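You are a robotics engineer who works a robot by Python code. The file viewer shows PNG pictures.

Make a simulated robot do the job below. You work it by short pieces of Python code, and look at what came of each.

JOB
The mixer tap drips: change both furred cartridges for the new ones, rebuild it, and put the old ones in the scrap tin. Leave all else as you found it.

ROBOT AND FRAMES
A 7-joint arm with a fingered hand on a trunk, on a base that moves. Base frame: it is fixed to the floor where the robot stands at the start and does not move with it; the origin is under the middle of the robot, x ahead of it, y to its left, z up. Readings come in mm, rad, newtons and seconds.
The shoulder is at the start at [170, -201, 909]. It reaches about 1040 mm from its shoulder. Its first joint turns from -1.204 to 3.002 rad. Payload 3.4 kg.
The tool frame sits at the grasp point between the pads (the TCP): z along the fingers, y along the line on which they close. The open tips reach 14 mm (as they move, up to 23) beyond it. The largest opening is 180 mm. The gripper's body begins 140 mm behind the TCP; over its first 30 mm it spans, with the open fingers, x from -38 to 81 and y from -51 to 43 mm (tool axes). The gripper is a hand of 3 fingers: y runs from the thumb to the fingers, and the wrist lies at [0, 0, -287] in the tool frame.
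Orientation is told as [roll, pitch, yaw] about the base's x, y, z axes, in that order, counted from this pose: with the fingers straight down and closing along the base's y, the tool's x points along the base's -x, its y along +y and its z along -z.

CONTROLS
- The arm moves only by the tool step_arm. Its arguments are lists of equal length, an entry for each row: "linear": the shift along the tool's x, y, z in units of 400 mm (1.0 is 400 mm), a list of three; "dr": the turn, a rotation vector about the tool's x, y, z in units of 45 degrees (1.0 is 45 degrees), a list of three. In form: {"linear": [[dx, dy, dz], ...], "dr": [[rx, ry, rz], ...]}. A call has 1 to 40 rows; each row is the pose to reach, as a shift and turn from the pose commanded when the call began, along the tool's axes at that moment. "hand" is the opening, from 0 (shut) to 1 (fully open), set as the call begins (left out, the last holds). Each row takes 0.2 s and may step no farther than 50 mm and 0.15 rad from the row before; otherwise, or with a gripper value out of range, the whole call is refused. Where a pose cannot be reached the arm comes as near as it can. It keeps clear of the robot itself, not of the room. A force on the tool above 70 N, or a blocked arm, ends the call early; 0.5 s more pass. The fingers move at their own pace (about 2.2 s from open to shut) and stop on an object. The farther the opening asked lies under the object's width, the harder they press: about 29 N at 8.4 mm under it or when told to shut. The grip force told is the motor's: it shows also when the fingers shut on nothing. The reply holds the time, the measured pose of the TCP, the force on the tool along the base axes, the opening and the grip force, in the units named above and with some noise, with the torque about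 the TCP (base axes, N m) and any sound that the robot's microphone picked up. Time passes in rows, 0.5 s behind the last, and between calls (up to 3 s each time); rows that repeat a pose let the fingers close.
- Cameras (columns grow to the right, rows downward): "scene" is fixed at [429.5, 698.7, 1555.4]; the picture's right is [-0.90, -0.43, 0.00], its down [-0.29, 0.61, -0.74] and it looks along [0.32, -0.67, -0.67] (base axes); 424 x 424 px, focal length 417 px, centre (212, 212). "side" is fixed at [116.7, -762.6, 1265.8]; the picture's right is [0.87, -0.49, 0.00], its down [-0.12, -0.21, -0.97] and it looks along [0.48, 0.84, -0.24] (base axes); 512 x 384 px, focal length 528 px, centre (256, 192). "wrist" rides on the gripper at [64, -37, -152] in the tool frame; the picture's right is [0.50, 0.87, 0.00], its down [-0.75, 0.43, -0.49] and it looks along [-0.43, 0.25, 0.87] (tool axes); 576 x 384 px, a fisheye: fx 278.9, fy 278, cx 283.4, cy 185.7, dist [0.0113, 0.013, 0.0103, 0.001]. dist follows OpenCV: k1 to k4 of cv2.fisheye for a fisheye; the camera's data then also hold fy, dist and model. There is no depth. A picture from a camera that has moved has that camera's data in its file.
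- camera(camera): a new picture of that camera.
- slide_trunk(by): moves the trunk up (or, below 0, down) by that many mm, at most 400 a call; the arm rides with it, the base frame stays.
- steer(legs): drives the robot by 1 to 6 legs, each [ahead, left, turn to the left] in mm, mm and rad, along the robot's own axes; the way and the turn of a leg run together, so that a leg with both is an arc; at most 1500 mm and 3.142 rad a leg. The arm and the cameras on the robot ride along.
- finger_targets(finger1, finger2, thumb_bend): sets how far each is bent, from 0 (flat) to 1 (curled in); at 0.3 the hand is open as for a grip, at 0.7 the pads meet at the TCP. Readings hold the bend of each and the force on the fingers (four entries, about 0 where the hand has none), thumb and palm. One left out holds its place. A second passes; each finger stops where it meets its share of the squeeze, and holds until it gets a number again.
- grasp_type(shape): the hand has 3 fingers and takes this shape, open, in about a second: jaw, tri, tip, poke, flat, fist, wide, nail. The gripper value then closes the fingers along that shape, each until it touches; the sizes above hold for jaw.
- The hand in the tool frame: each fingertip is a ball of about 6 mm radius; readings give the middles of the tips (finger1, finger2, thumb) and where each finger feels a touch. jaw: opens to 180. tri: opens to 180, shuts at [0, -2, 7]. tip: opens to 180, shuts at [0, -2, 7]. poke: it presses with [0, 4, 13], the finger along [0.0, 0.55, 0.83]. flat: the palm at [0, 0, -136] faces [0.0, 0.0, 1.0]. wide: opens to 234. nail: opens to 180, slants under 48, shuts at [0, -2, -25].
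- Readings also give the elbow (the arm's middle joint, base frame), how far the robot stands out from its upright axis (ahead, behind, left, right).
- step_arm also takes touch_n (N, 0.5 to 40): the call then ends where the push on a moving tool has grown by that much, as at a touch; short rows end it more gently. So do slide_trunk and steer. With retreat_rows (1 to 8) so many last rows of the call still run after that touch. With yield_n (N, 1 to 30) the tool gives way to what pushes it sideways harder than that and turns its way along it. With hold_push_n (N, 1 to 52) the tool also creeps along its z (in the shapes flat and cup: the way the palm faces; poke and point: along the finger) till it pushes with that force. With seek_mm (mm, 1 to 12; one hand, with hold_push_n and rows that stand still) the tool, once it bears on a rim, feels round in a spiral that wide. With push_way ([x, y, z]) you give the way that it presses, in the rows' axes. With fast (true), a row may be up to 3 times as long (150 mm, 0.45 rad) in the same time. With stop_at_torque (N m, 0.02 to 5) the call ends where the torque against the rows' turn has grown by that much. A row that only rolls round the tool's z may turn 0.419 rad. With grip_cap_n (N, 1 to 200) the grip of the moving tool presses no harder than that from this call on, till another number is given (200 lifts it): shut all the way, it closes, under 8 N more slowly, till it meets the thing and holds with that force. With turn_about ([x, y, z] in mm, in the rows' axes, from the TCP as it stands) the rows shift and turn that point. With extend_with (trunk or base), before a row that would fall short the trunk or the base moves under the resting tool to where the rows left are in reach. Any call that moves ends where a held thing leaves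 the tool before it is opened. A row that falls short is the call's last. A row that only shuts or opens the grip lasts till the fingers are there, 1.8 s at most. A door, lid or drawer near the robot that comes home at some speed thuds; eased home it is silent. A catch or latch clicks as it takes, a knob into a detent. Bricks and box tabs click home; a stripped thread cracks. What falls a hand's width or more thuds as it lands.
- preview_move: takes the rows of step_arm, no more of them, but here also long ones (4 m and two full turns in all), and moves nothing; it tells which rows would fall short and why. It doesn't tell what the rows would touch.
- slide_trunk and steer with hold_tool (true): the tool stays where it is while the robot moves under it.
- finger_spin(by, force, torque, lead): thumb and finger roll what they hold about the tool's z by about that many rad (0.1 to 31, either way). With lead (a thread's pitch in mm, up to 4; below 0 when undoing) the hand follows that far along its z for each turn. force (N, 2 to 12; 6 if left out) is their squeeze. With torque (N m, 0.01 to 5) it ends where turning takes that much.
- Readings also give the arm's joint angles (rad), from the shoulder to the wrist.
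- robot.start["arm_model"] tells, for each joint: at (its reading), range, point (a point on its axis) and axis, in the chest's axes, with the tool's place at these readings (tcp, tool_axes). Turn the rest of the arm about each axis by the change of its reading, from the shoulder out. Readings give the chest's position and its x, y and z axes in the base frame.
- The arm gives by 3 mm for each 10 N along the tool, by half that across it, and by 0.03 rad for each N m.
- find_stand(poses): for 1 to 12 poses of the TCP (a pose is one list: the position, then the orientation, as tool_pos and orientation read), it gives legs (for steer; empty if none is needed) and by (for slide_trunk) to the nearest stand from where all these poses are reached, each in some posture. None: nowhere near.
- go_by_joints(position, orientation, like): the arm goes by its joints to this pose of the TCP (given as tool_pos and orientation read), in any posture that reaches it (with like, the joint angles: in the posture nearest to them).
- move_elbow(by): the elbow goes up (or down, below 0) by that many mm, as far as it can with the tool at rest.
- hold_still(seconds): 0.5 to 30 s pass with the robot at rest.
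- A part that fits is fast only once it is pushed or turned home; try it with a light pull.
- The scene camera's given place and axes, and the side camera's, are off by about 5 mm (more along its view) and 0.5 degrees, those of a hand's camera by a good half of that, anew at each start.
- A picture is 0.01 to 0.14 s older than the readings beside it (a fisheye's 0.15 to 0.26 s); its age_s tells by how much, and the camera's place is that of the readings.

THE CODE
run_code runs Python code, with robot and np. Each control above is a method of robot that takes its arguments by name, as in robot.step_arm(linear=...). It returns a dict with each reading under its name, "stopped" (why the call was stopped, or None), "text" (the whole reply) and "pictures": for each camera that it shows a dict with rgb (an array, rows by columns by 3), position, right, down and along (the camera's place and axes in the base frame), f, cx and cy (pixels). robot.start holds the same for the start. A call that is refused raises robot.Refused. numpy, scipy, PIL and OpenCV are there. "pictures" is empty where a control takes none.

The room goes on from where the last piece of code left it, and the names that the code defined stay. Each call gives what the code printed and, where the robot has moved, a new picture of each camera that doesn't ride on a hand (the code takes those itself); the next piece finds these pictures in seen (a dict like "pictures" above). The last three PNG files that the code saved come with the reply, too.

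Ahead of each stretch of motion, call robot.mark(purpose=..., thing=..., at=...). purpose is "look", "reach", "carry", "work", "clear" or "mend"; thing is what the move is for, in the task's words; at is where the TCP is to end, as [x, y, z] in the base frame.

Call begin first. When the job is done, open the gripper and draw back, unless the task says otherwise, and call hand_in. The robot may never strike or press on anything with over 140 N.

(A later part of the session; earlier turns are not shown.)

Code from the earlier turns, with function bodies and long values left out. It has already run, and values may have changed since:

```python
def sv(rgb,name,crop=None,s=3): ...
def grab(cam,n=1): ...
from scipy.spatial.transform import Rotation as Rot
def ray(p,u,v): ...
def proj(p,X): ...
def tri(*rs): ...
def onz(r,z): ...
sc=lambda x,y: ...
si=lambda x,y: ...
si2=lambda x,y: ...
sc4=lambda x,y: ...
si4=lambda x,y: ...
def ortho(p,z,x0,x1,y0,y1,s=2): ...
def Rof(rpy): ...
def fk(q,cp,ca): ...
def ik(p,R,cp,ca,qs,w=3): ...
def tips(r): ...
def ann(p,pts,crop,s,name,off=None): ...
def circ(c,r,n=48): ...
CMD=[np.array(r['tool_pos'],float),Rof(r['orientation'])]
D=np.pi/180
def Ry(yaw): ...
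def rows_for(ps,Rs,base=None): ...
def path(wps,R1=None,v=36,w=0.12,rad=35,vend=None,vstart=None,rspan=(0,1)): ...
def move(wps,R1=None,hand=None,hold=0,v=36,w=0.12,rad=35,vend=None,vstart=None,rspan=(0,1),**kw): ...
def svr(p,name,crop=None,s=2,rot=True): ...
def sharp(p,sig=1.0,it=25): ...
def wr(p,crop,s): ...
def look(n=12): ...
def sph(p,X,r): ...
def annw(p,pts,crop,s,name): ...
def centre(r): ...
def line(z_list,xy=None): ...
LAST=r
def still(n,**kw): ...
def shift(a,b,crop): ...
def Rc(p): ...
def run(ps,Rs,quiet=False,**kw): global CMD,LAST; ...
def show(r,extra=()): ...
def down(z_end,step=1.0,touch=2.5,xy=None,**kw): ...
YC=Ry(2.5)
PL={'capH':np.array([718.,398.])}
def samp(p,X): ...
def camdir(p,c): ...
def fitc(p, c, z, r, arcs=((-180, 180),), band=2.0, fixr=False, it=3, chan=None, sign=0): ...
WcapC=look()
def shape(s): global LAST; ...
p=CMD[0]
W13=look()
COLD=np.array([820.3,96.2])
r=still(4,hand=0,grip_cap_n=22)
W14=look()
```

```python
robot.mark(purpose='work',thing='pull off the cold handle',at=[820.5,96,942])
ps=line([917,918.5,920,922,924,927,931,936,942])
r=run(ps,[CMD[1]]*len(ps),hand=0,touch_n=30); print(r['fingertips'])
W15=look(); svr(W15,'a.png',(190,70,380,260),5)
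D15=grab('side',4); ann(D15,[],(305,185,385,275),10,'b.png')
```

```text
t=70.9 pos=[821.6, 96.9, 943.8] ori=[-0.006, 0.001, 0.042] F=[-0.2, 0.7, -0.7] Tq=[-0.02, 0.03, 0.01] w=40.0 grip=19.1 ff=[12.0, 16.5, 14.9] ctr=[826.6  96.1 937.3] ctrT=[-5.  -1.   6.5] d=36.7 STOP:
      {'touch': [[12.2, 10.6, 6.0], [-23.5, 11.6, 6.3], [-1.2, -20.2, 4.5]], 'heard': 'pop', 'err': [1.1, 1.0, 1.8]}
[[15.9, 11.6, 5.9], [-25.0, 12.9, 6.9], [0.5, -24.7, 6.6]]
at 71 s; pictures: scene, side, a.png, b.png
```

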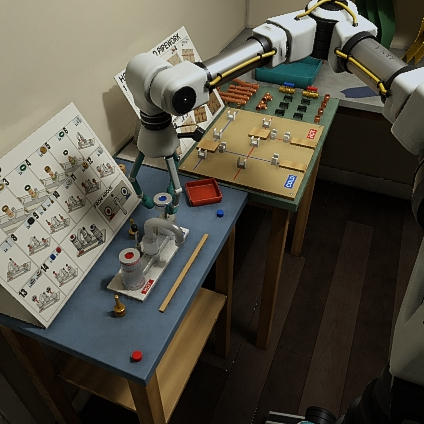

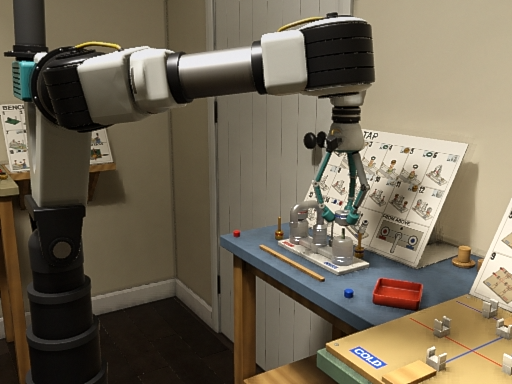

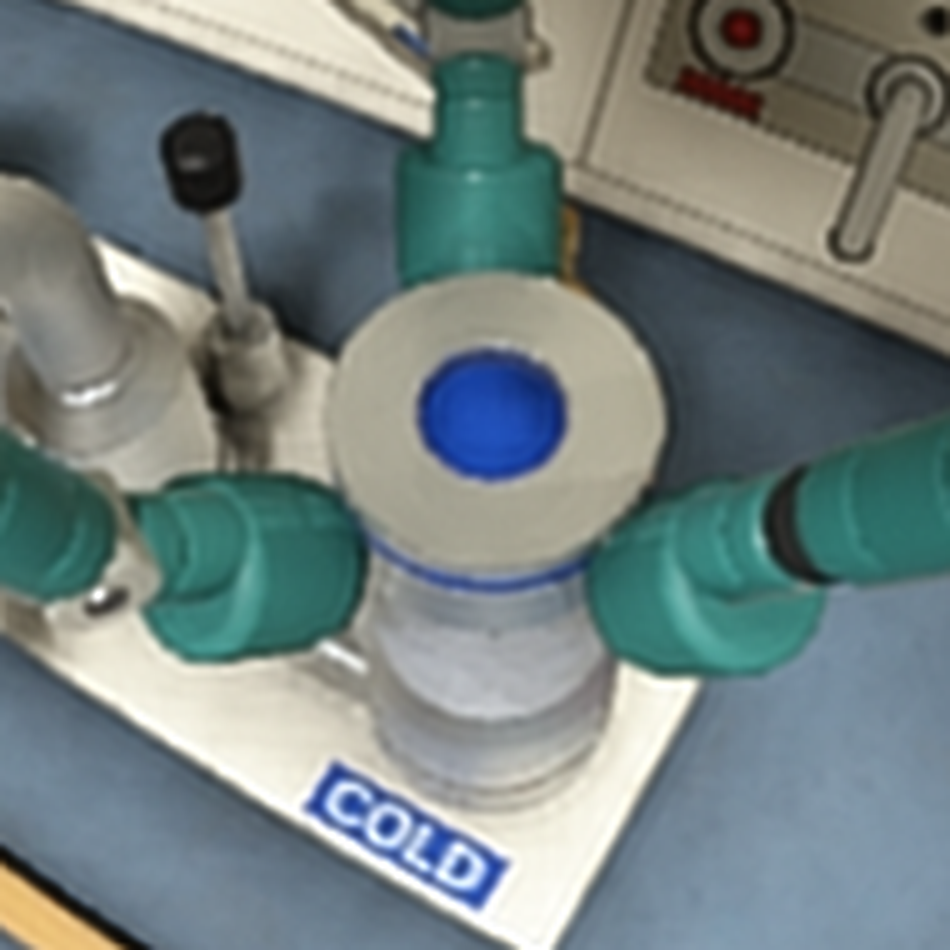

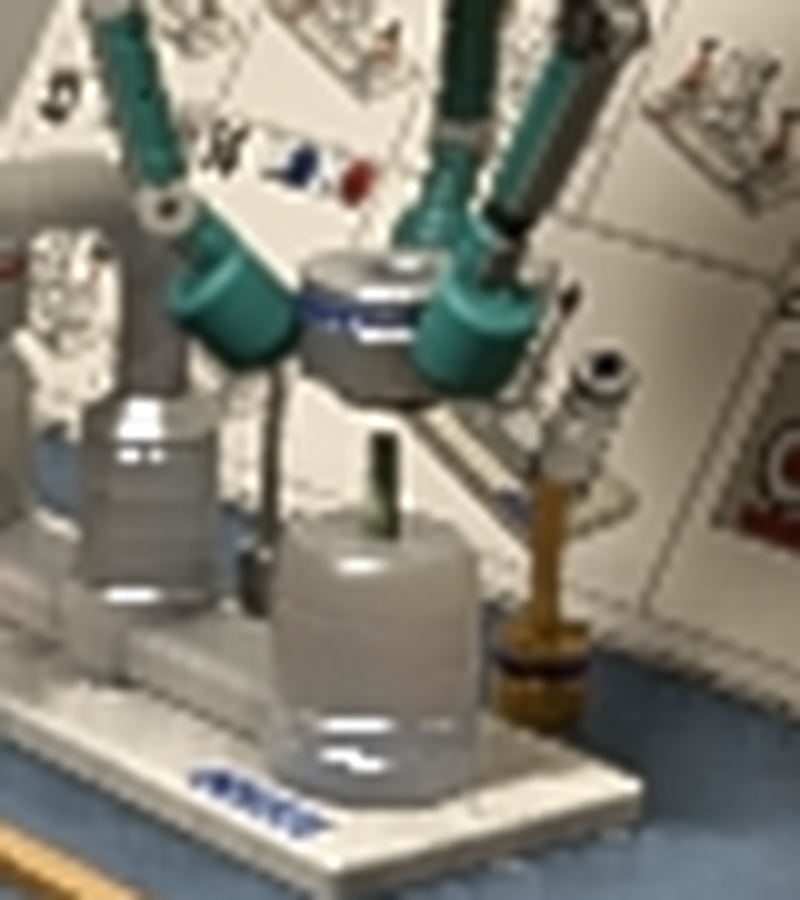

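```python
robot.mark(purpose='carry',thing='cold handle',at=[898,-38,837])
p=CMD[0]
r=move([[p[0],p[1],952],[898,-38,935],[898,-38,844]],YC,v=32,rad=35,vend=5,vstart=8)
r=down(828)
PL['hanC_cmd']=CMD[0].copy()
Wx=look(); svr(Wx,'a.png',(190,70,380,260),5)
```

```text
t=73.8 pos=[896.4, -37.4, 843.1] ori=[-0.001, -0.004, 0.041] F=[0.5, -0.6, 2.2] Tq=[-0.03, 0.03, -0.01] w=38.8 grip=15.6 ff=[12.2, 15.3, 14.1] ctr=[901.1 -38.4 836.8] ctrT=[-4.6 -1.2  6.4] d=36.1 STOP:
      {'touch': [[14.5, 8.6, 5.9], [-21.4, 11.5, 6.2], [-2.0, -21.1, 5.8]], 'err': [-1.6, 0.6, -0.9]}
t=75.0 pos=[896.7, -36.5, 844.3] ori=[-0.001, -0.004, 0.041] F=[-0.1, -0.9, 2.1] Tq=[-0.03, 0.03, 0.0] w=39.3 grip=19.8 ff=[15.0, 20.1, 18.2] ctr=[901.8 -37.7 838.2] ctrT=[-5.  -1.4  6.2] d=35.8 STOP:stopped in row 4: the force on the tool changed by as much as was asked; the commanded pose now lies on the ro
      {'touch': [[14.2, 7.9, 5.9], [-21.0, 11.8, 6.2], [-1.2, -20.2, 5.6]], 'err': [-0.7, 1.3, 16.3]}
at 75 s; pictures: scene, side, a.png
```

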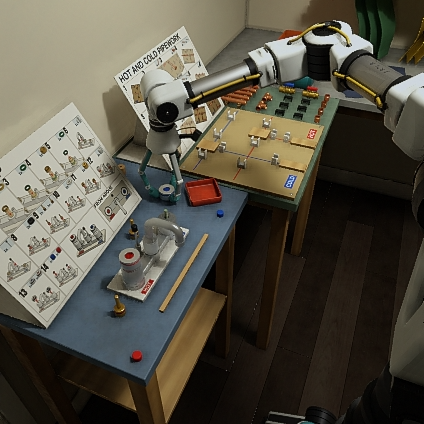

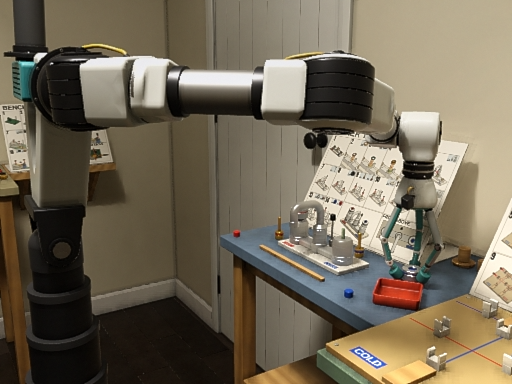

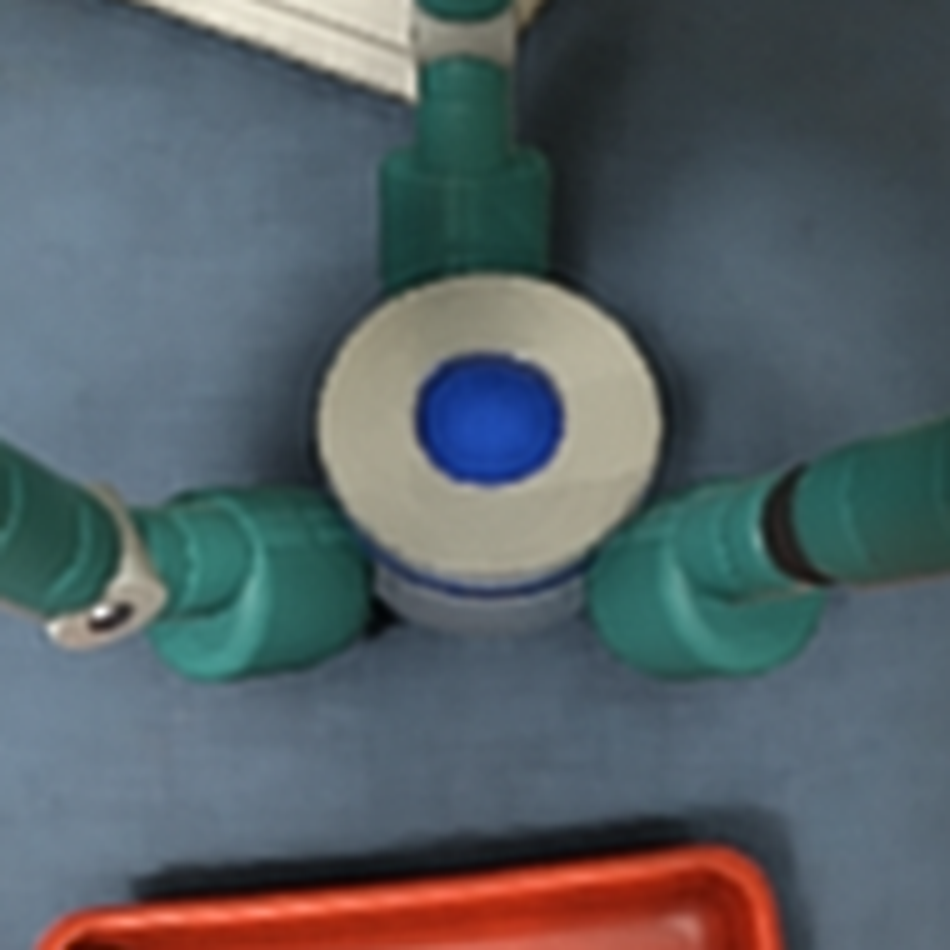

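```python
robot.mark(purpose='clear',thing='cold handle',at=[898,-38,844])
r=still(2,hand=58/180)
WhanC=look(); svr(WhanC,'b.png',(190,70,380,260),4)
robot.mark(purpose='reach',thing='cold shroud',at=[822.5,95.6,879])
COLD=np.array([822.6,95.5])
p=CMD[0]
r=move([[p[0],p[1],935],[*COLD,960],[*COLD,925]],YC,hand=60/180,v=34,rad=40,vend=7,vstart=8)
W16=look(); svr(W16,'a.png',(190,60,380,250),5)
```

```text
t=76.3 pos=[899.3, -38.4, 843.4] ori=[-0.001, -0.004, 0.041] F=[-0.23, -0.04, 0.87] Tq=[-0.01, 0.04, -0.02] w=58.9 grip=0.0 ff=[0.0, 0.0, 0.0] ctr=[899.9 -38.  836.4] ctrT=[-0.6  0.4  7. ] d=58.4 STOP:
      {'err': [1.9, -0.6, -0.3]}
t=79.1 pos=[822.6, 95.3, 924.1] ori=[-0.001, -0.004, 0.041] F=[-0.9, 0.4, -0.6] Tq=[0.02, 0.02, -0.03] w=60.4 grip=0.1 ff=[0.0, 0.0, 0.1] ctr=[822.7  94.9 917.4] ctrT=[-0.1 -0.4  6.7] d=60.5 STOP:
      {'err': [0.0, -0.2, -0.9]}
at 79 s; pictures: scene, side, b.png, a.png
```

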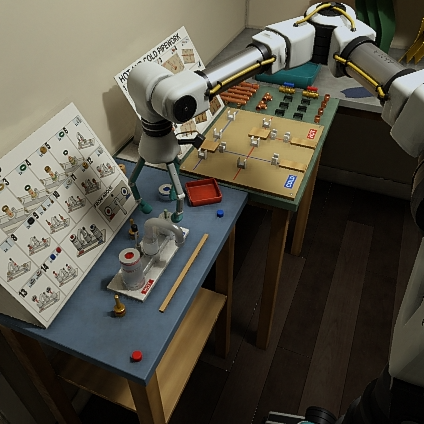

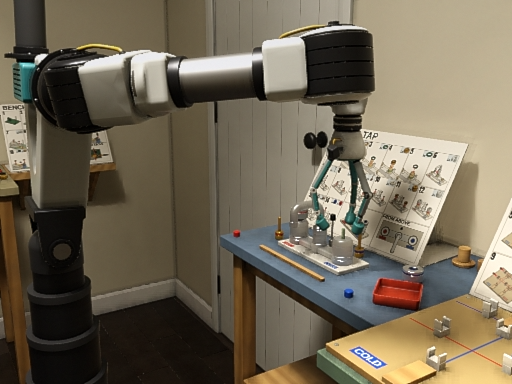

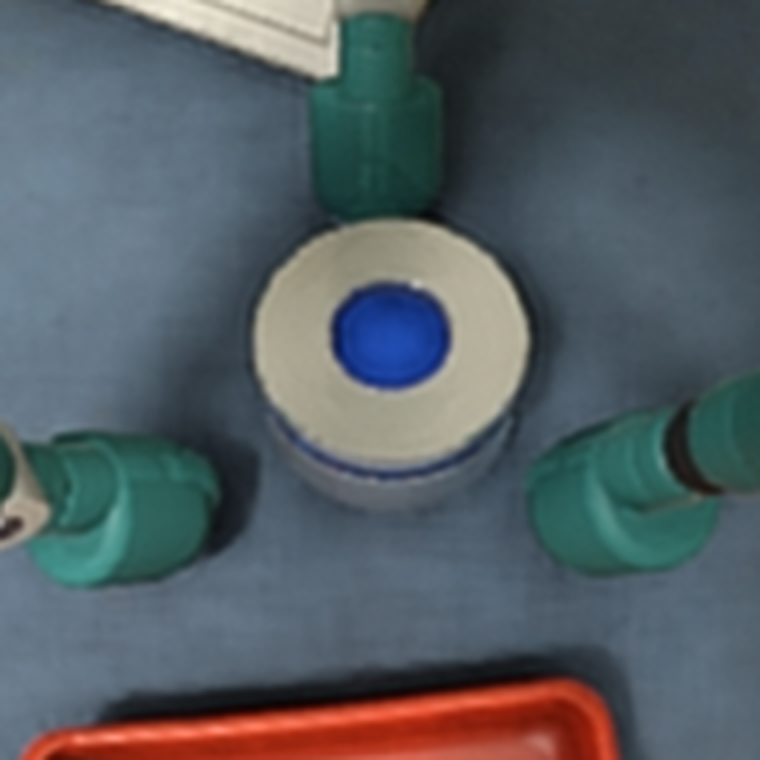

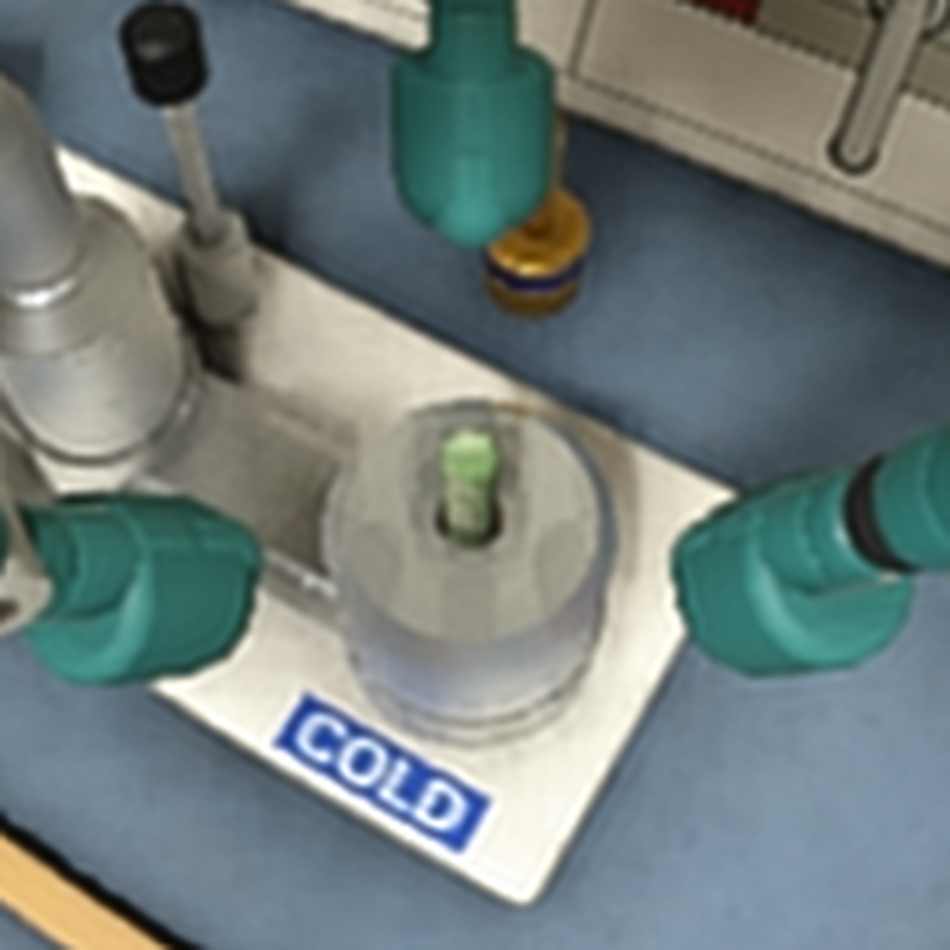

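```python
print('stem',fitc(W16,[819.5,95.7],911,3.5,((-90,90),),band=1.5),'hole',fitc(W16,[819.5,95.7],890,5,((100,260),),band=1.5),'rim',fitc(W16,[819.5,95.7],890,20,((-180,180),),band=1.5))
r=move([[*COLD,880]],v=12,vstart=6,vend=3,quiet=True)
r=still(4,hand=0,grip_cap_n=18); print(r['fingertips'])
W17=look(); svr(W17,'a.png',(190,70,380,260),4)
robot.mark(purpose='work',thing='pull off the cold shroud',at=[*COLD,905])
ps=line([881.5,883,885,887,890,894,899,904])
r=run(ps,[CMD[1]]*len(ps),hand=0,touch_n=25)
W18=look(); svr(W18,'b.png',(190,70,380,260),4)
D18=grab('side',4); ann(D18,[],(305,185,385,275),10,'c.png')
```

```text
stem (array([820.85,  97.06]), 3.2, 0.08, 45) hole (array([820.65,  96.85]), 5.08, 0.04, 40) rim (array([818.76,  95.6 ]), 21.25, 0.1, 68)
t=82.4 pos=[821.8, 95.6, 880.1] ori=[-0.001, -0.004, 0.041] F=[0.11, 0.19, 0.02] Tq=[0.01, 0.01, 0.01] w=43.2 grip=18.1 ff=[15.0, 16.3, 17.6] ctr=[823.2  94.  873.7] ctrT=[-1.3 -1.7  6.4] d=39.7 STOP:
      {'touch': [[16.7, 9.9, 6.3], [-19.1, 11.1, 7.7], [-0.4, -24.5, 5.9]], 'err': [-0.6, 0.0, -0.1]}
[[20.7, 11.9, 6.0], [-21.6, 14.3, 7.4], [0.3, -27.5, 5.8]]
t=84.4 pos=[823.8, 95.7, 902.8] ori=[-0.001, -0.004, 0.041] F=[-2.3, 0.6, -1.6] Tq=[0.02, -0.01, 0.03] w=42.4 grip=17.6 ff=[15.2, 17.1, 18.0] ctr=[825.6  93.6 896.4] ctrT=[-1.7 -2.2  6.4] d=38.8 STOP:
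      {'touch': [[17.2, 9.6, 6.8], [-20.7, 11.0, 6.9], [-1.2, -23.6, 6.7]], 'err': [1.6, 0.1, -1.2]}
at 84 s; pictures: scene, side, a.png, b.png, c.png
```

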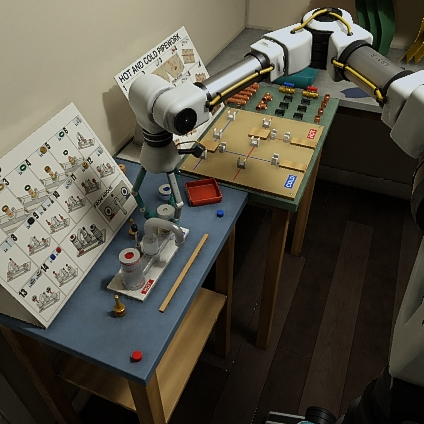

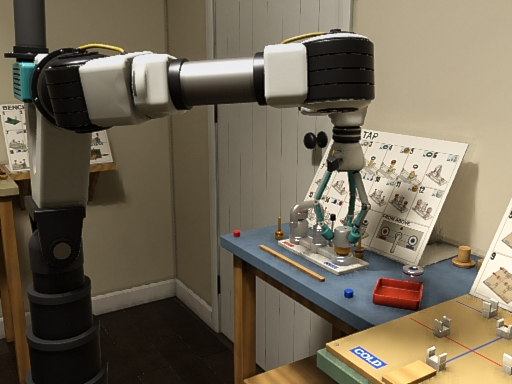

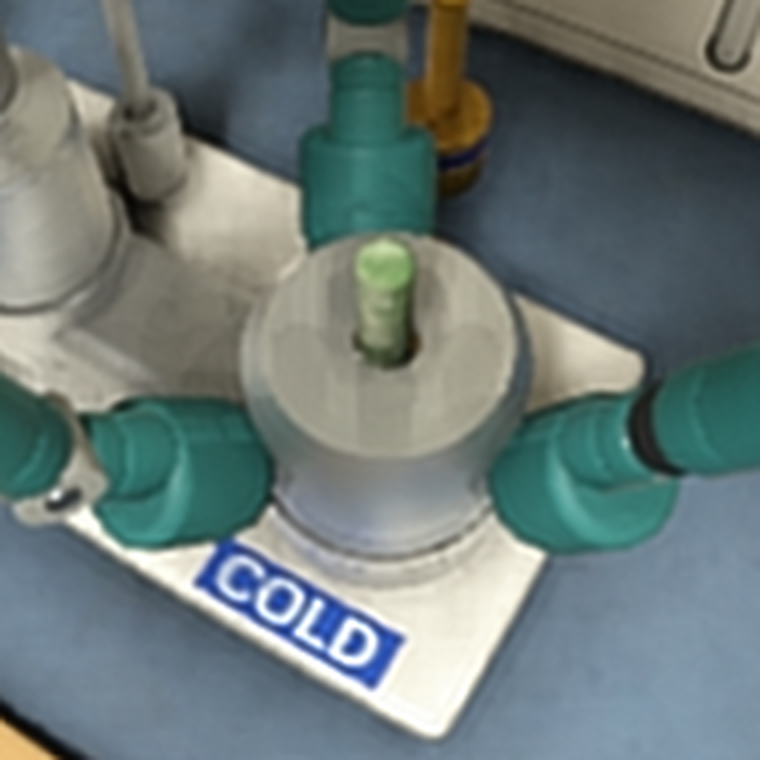

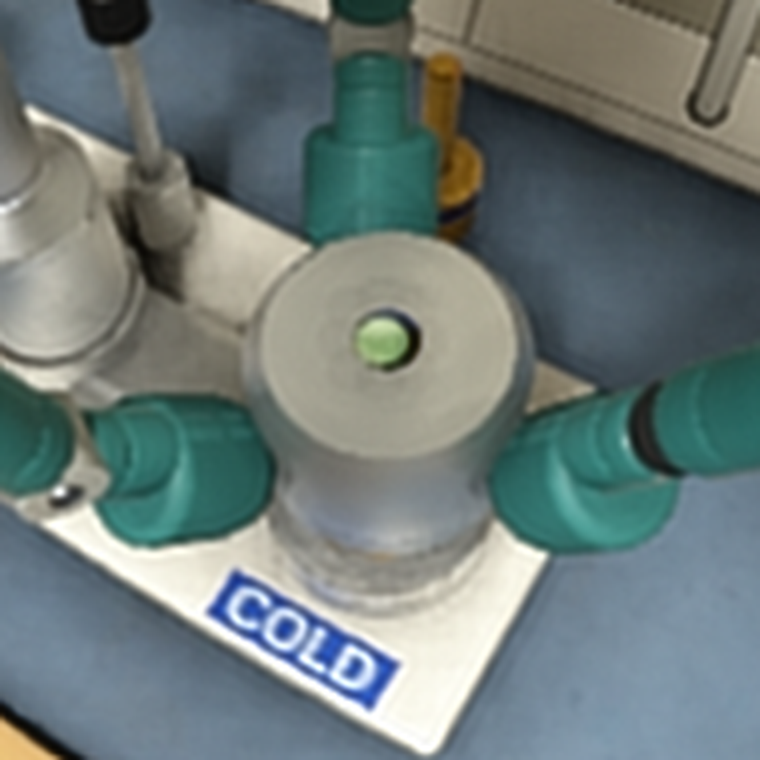

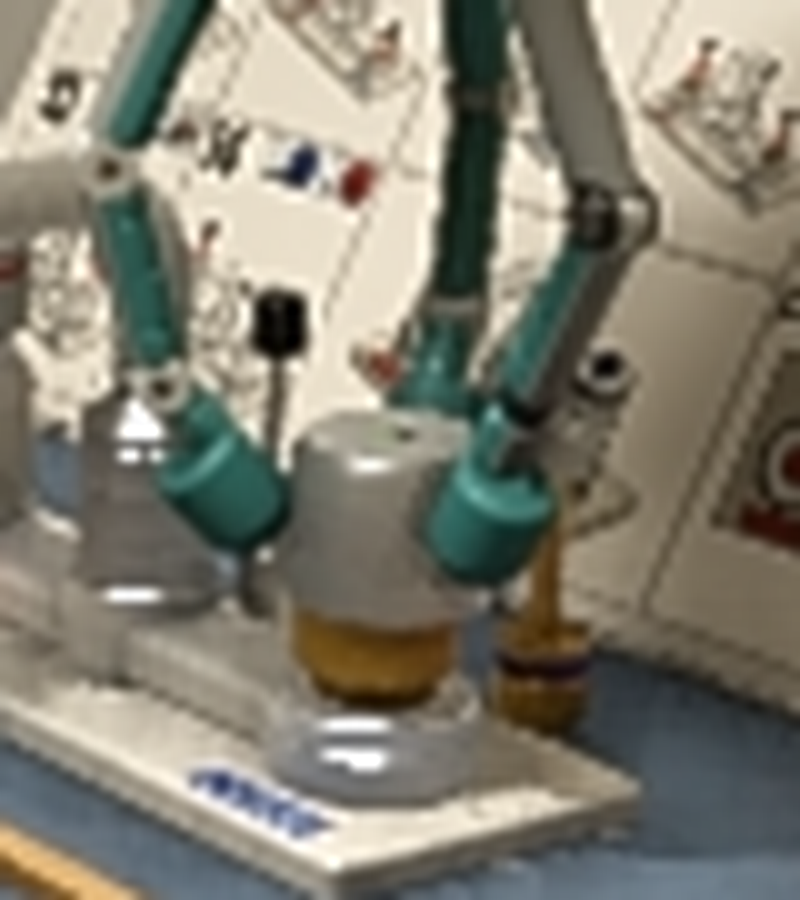

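```python
robot.mark(purpose='carry',thing='cold shroud',at=[900,40,855])
r=move([[821.6,95.6,912],[821.6,95.6,956]],v=14,vstart=6,vend=10,rad=4)
r=move([[821.6,95.6,975],[900,40,960],[900,40,864]],YC,v=30,rad=30,vend=5,vstart=10)
r=down(846)
PL['shrC_cmd']=CMD[0].copy()
Wx=look(); svr(Wx,'a.png',(190,70,380,260),4)
Dx=grab('side',6); ann(Dx,[],(315,205,375,275),12,'c.png')
```

```text
t=86.0 pos=[821.7, 94.3, 954.8] ori=[-0.002, 0.002, 0.041] F=[-0.7, 0.5, -2.2] Tq=[0.02, 0.02, -0.02] w=42.7 grip=17.8 ff=[14.6, 17.5, 19.1] ctr=[823.7  92.1 948.3] ctrT=[-1.9 -2.3  6.5] d=38.7 STOP:
      {'touch': [[16.8, 10.1, 7.4], [-19.6, 11.0, 7.3], [-1.2, -24.1, 6.0]], 'err': [0.1, -1.3, -1.2]}
t=88.4 pos=[899.8, 42.0, 864.8] ori=[-0.004, 0.0, 0.041] F=[-0.7, -0.2, -1.4] Tq=[0.01, 0.0, -0.02] w=42.8 grip=17.7 ff=[14.5, 17.4, 19.2] ctr=[901.9  39.7 858.7] ctrT=[-2.  -2.3  6.1] d=38.6 STOP:
      {'touch': [[16.5, 10.1, 5.5], [-20.0, 11.3, 6.9], [-1.2, -24.4, 6.2]], 'err': [-0.2, 2.0, 0.8]}
t=92.7 pos=[901.1, 39.7, 846.8] ori=[-0.002, -0.002, 0.043] F=[-0.7, 0.2, -0.2] Tq=[0.02, -0.02, 0.0] w=42.8 grip=17.9 ff=[15.2, 16.8, 19.8] ctr=[903.2  37.5 840.7] ctrT=[-2.  -2.3  6.1] d=38.6 STOP:
      {'touch': [[17.2, 9.5, 5.8], [-19.7, 10.9, 6.7], [-1.1, -24.3, 5.4]], 'err': [1.2, -1.0, 0.8]}
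at 93 s; pictures: scene, side, a.png, c.png
```

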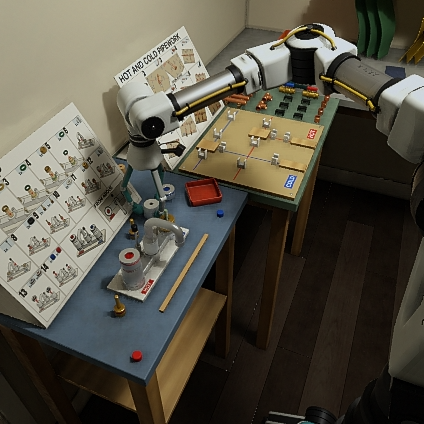

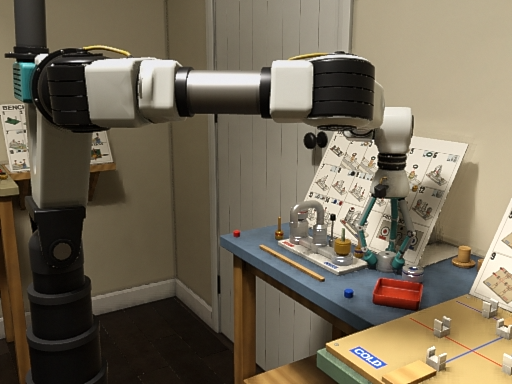

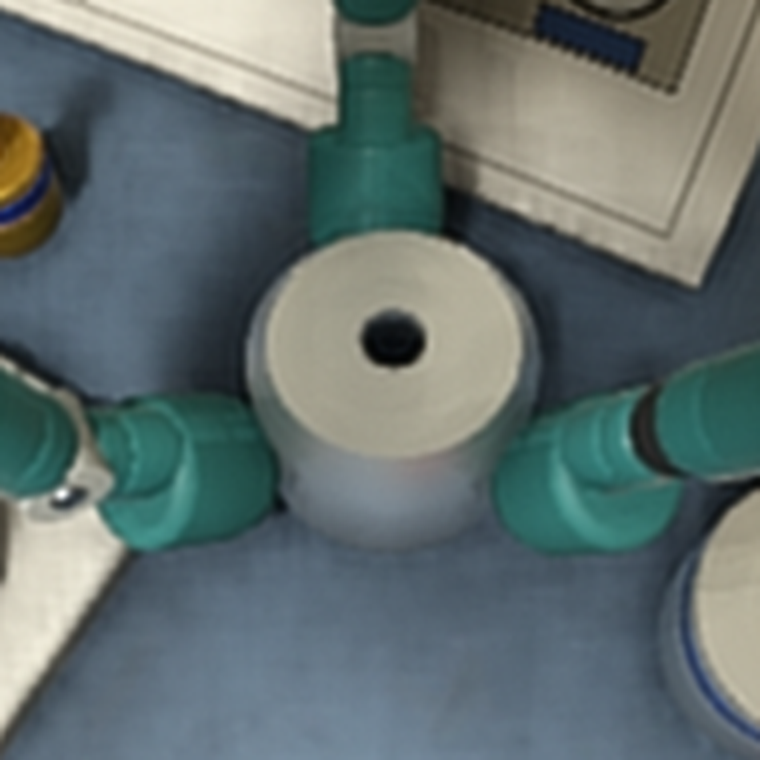

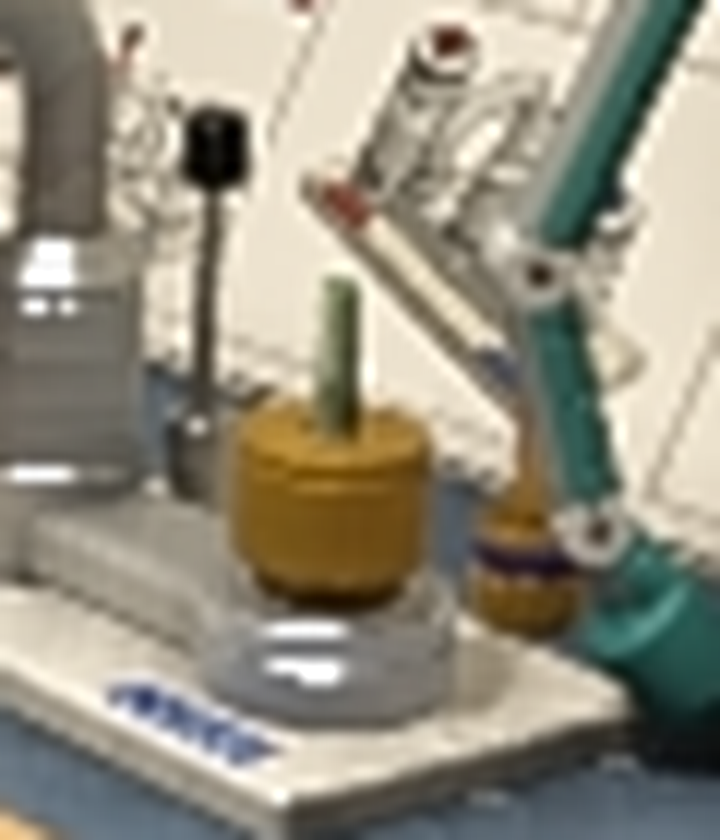

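```python
r=down(839,touch=2.0)
PL['shrC_cmd']=CMD[0].copy()
```

```text
t=93.8 pos=[901.4, 40.0, 846.9] ori=[-0.002, -0.001, 0.043] F=[0.2, -0.6, 0.1] Tq=[0.01, -0.01, 0.01] w=42.8 grip=17.7 ff=[14.5, 17.1, 19.5] ctr=[903.5  37.8 840.8] ctrT=[-2.  -2.3  6.1] d=38.6 STOP:stopped in row 3: the force on the tool changed by as much as was asked; the commanded pose now lies on the ro
      {'touch': [[17.0, 10.1, 6.2], [-20.7, 11.0, 7.0], [-1.2, -23.6, 6.0]], 'err': [1.1, -0.4, 7.9]}
at 94 s; pictures: scene, side
```

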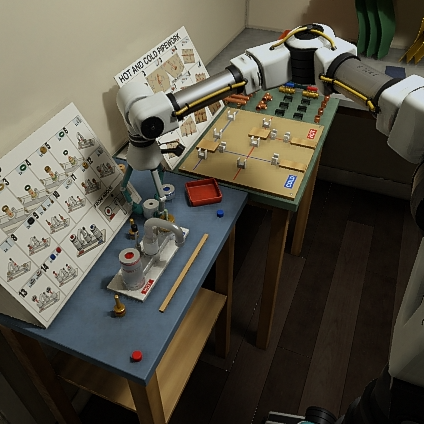

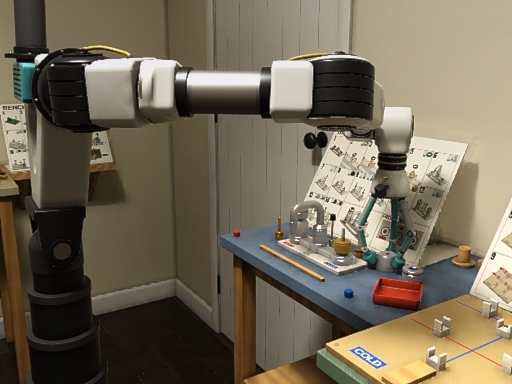

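```python
robot.mark(purpose='clear',thing='cold shroud',at=[900,40,847])
r=still(2,hand=56/180)
WshrC=look(); svr(WshrC,'b.png',(190,70,380,260),3)
robot.mark(purpose='reach',thing='cold retaining nut',at=[*COLD,878])
p=CMD[0]
r=move([[p[0],p[1],930],[*COLD,955],[*COLD,920]],YC,hand=52/180,v=32,rad=35,vend=7,vstart=8)
W19=look(); svr(W19,'a.png',(210,60,360,220),7)
```

```text
t=95.2 pos=[901.2, 39.4, 846.3] ori=[-0.003, -0.001, 0.043] F=[-0.02, 0.07, 0.21] Tq=[-0.01, 0.01, -0.02] w=56.0 grip=0.1 ff=[0.2, 0.0, 0.0] ctr=[901.5  39.  839.6] ctrT=[-0.3 -0.4  6.7] d=57.2 STOP:
      {'err': [0.9, -1.0, -0.6]}
t=97.4 pos=[821.3, 97.2, 918.1] ori=[-0.003, -0.001, 0.043] F=[-0.1, 0.6, 0.3] Tq=[0.03, 0.01, 0.01] w=52.7 grip=0.0 ff=[0.0, 0.0, 0.0] ctr=[821.5  97.1 911. ] ctrT=[-0.2 -0.1  7.1] d=51.9 STOP:
      {'err': [-1.3, 1.7, -1.9]}
at 97 s; pictures: scene, side, b.png, a.png
```

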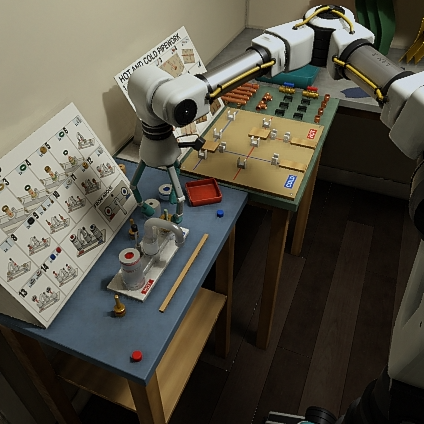

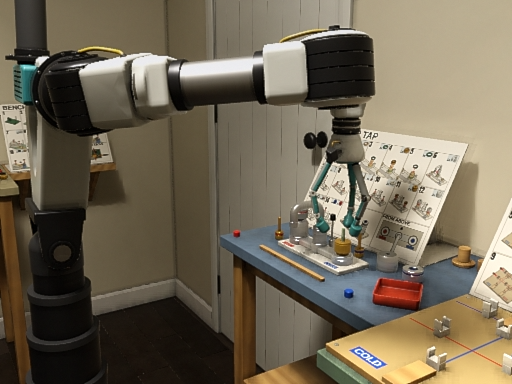

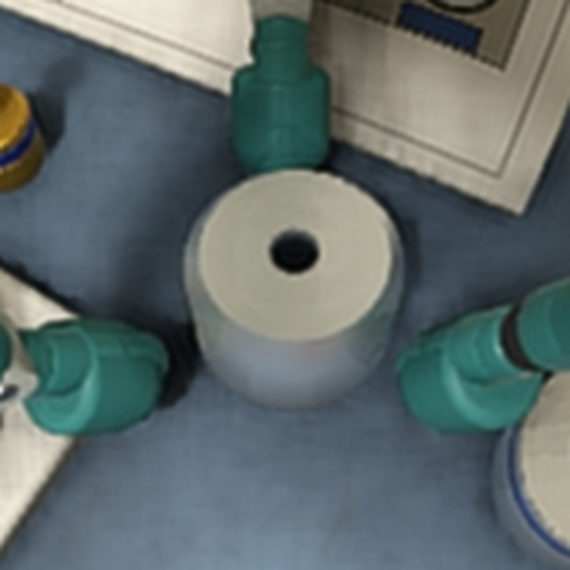

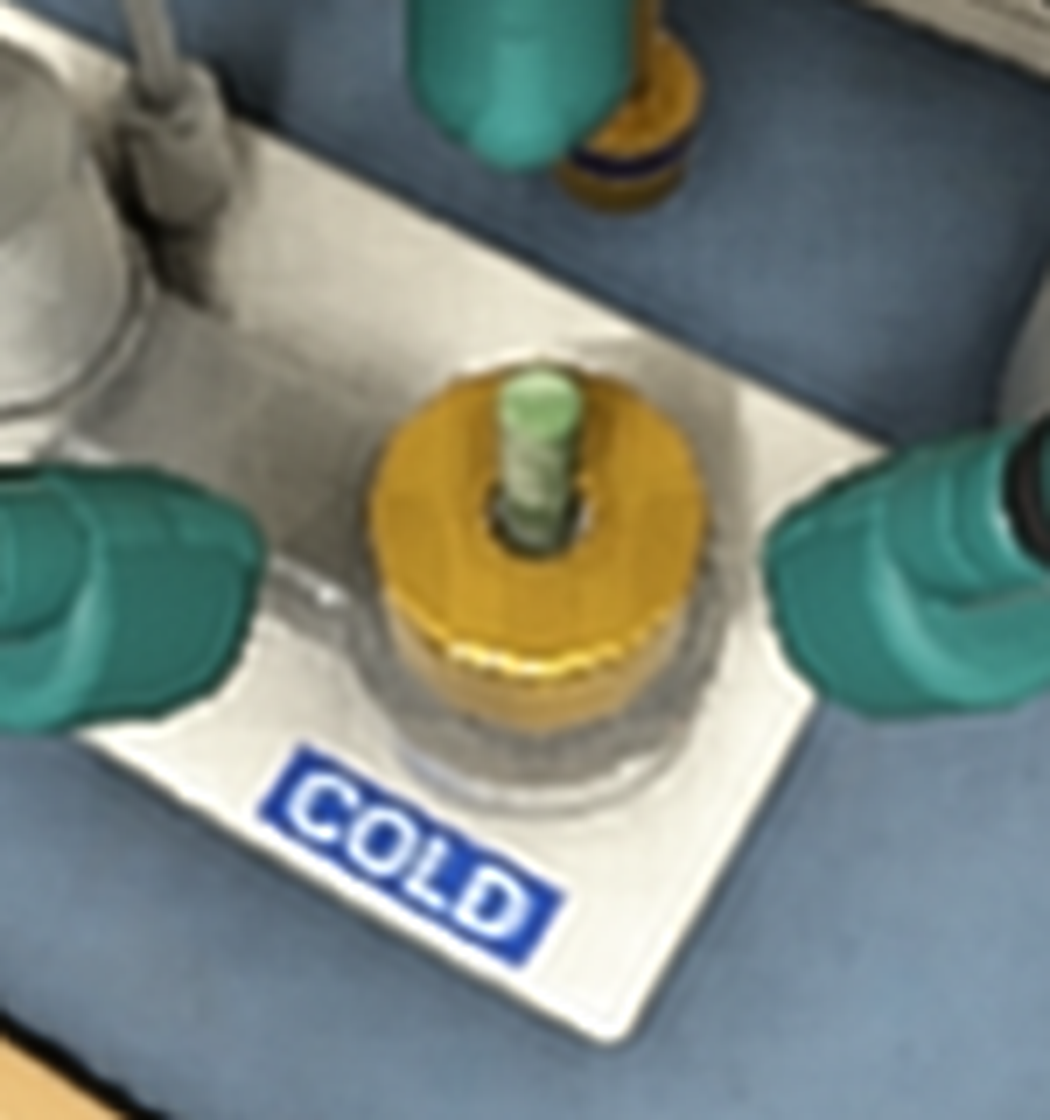

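```python
print('stem',fitc(W19,[819.5,95.7],911,3.5,((-90,90),),band=1.5),'hole',fitc(W19,[819.5,95.7],884,5,((100,260),),band=1.5),'rim',fitc(W19,[819.5,95.7],884,17.5,((-100,-20),(20,100)),band=2))
r=move([[*COLD,878]],v=12,vstart=6,vend=3,quiet=True)
r=still(4,hand=0,grip_cap_n=22); print(r['fingertips'])
W20=look(); svr(W20,'a.png',(190,70,380,260),4)
robot.mark(purpose='work',thing='pull off the cold nut',at=[*COLD,895])
ps=line([879,880,881,882,883,884,885.5,887,889,892])
r=run(ps,[CMD[1]]*len(ps),hand=0,touch_n=18)
W21=look(); svr(W21,'b.png',(190,70,380,260),4)
D21=grab('side',4); ann(D21,[],(305,185,385,275),10,'c.png')
```

```text
stem (array([820.52,  96.86]), 2.82, 0.12, 39) hole (array([818.16,  95.72]), 4.63, 0.1, 40) rim (array([819.28,  96.12]), 16.9, 0.11, 39)
t=100.8 pos=[820.5, 94.1, 876.6] ori=[-0.003, -0.001, 0.043] F=[-0.75, 0.05, -0.11] Tq=[0.01, -0.02, -0.04] w=33.2 grip=21.4 ff=[15.9, 16.2, 17.9] ctr=[824.1  95.1 870.1] ctrT=[-3.7  0.9  6.5] d=30.8 STOP:
      {'touch': [[13.2, 7.7, 7.1], [-18.8, 10.3, 7.2], [-0.8, -17.2, 6.2]], 'err': [-1.5, -0.8, -1.2]}
[[16.5, 8.0, 6.9], [-21.1, 13.3, 7.5], [0.3, -20.1, 5.2]]
t=103.2 pos=[819.0, 93.7, 884.1] ori=[-0.005, 0.007, 0.04] F=[-5.1, -1.4, -16.0] Tq=[-0.03, 0.07, -0.03] w=32.4 grip=22.1 ff=[17.4, 18.9, 19.8] ctr=[823.4  94.9 877.3] ctrT=[-4.5  1.   6.8] d=31.4 STOP:
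      {'touch': [[12.9, 5.0, 5.6], [-16.4, 13.1, 6.9], [-1.3, -17.0, 5.6]], 'err': [-2.5, -0.9, -7.9]}
at 103 s; pictures: scene, side, a.png, b.png, c.png
```

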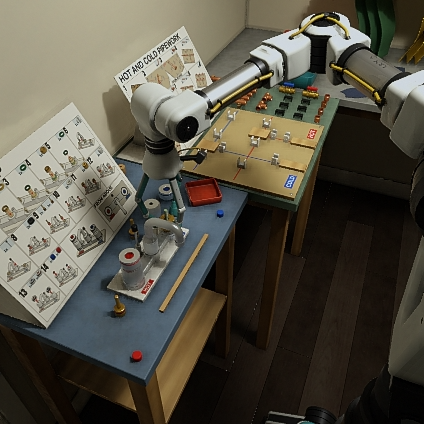

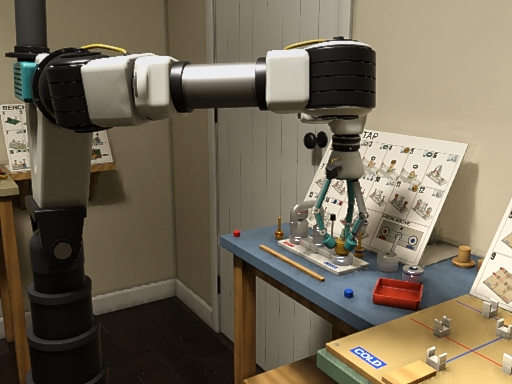

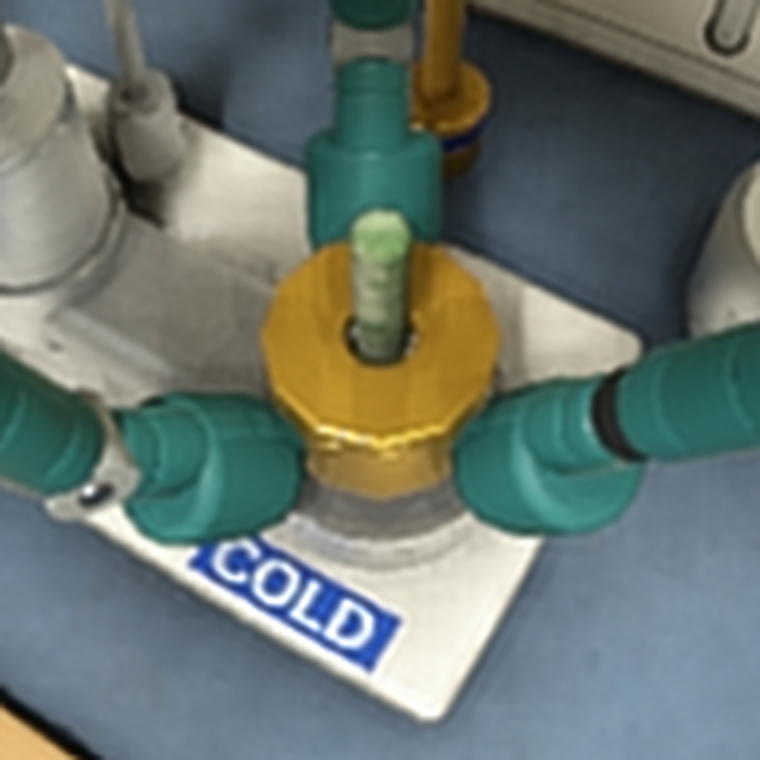

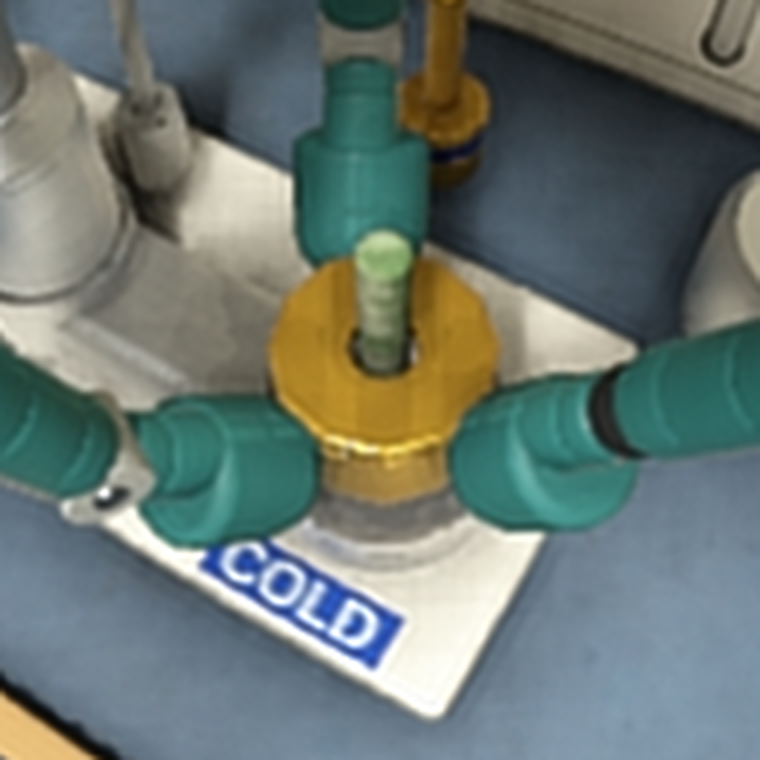

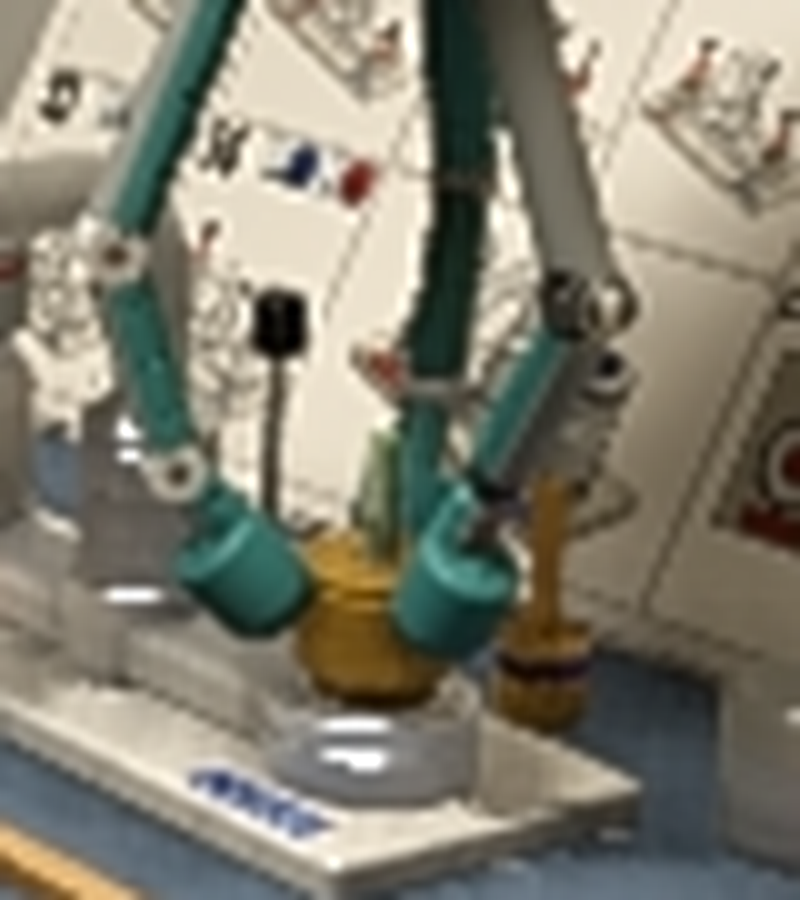

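```python
robot.mark(purpose='work',thing='unscrew the cold nut',at=[823.3,95.2,877])
COLD=np.array([823.2,95.3])
CMD[0]=np.array([821.5,94.6,892.0])
ps=line([887,883,880,878,877.5],COLD); r=run(ps,[CMD[1]]*5,hand=42/180)
r=still(3,hand=0,grip_cap_n=26)
W22=look()
def turn(deg,dz=0,step=0.15,**kw):
    n=max(1,int(np.ceil(abs(deg*D)/step))); p0,Rb=CMD
    ps=[p0+[0,0,dz*(i+1)/n] for i in range(n)]; Rs=[Rot.from_euler('z',deg*D*(i+1)/n).as_matrix()@Rb for i in range(n)]
    return run(ps,Rs,**kw)
r=turn(40,dz=0.2,step=0.1,hand=0,stop_at_torque=0.9); print(r['text'])
W23=look(); svr(W22,'a.png',(210,100,360,240),5); svr(W23,'b.png',(210,100,360,240),5)
```

```text
t=104.7 pos=[824.4, 94.9, 879.1] ori=[-0.003, -0.001, 0.042] F=[-1.9, -0.3, 1.5] Tq=[0.02, 0.04, 0.03] w=42.4 grip=0.0 ff=[2.4, 0.0, 0.4] ctr=[826.3  95.7 873. ] ctrT=[-2.   0.7  6.1] d=39.1 STOP:
      {'touch': [[17.3, 8.0, 7.4], None, [-0.5, -18.2, 4.8]], 'err': [1.2, -0.4, 1.6]}
t=106.0 pos=[825.7, 94.9, 877.8] ori=[-0.003, -0.001, 0.042] F=[-0.04, 0.64, 0.09] Tq=[0.08, 0.04, 0.06] w=36.4 grip=25.6 ff=[23.2, 22.2, 21.7] ctr=[824.4  94.2 871.6] ctrT=[ 1.4 -0.6  6.2] d=29.5 STOP:
      {'touch': [[16.8, 10.6, 6.8], [-14.2, 7.5, 7.2], [1.0, -19.4, 4.3]], 'err': [2.1, -0.3, -0.3]}
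t=107.9 pos=[823.8, 96.5, 877.5] ori=[0.001, -0.002, 0.74] F=[2.8, 2.7, 0.4] Tq=[0.07, 0.05, -0.06] w=36.6 grip=26.0 ff=[26.2, 23.5, 23.8] ctr=[823.1  94.8 871.3] ctrT=[ 1.7 -0.8  6.2] d=29.2 STOP:
      {'touch': [[17.4, 9.8, 7.2], [-14.6, 7.9, 5.6], [0.6, -19.6, 4.6]], 'err': [-0.5, 1.4, -0.7]}
t: 107.9
tool_pos: [823.8, 96.5, 877.5]
orientation: [0.001, -0.002, 0.74]
ft_force: [2.8, 2.7, 0.4]
torque: [0.07, 0.05, -0.06]
width: 36.6
grip_force: 26.0
shape: tip
bend: [0.63, 0.65, 0.61]
finger forces: [26.2, 23.5, 0.0, 0.0, 23.8, 0.0]
fingertips: [[18.3, 11.4, 7.3], [-16.4, 9.0, 6.3], [0.0, -21.3, 4.9]]
touch: [[17.4, 9.8, 7.2], [-14.6, 7.9, 5.6], [0.6, -19.6, 4.6]]
joint angles: [1.721, 0.845, -1.829, 1.951, 1.559, -1.372, -1.201]
elbow: [579.1, -169.5, 1237.0]
joints allow a turn about the tool's z of: [4.189, -1.745]
trunk travel left (down, up): [-325.0, 217.0]
robot x, y, heading: [258.8, 298.1, 0.017]
stands out: [621.0, 276.0, 269.0, 549.0]
chest position: [278.6, 293.6, 1218.1]
chest axes: [[0.9984, 0.0104, -0.0555], [-0.0102, 0.9999, 0.0037], [0.0556, -0.0032, 0.9984]]
at 108 s; pictures: scene, side, a.png, b.png
```

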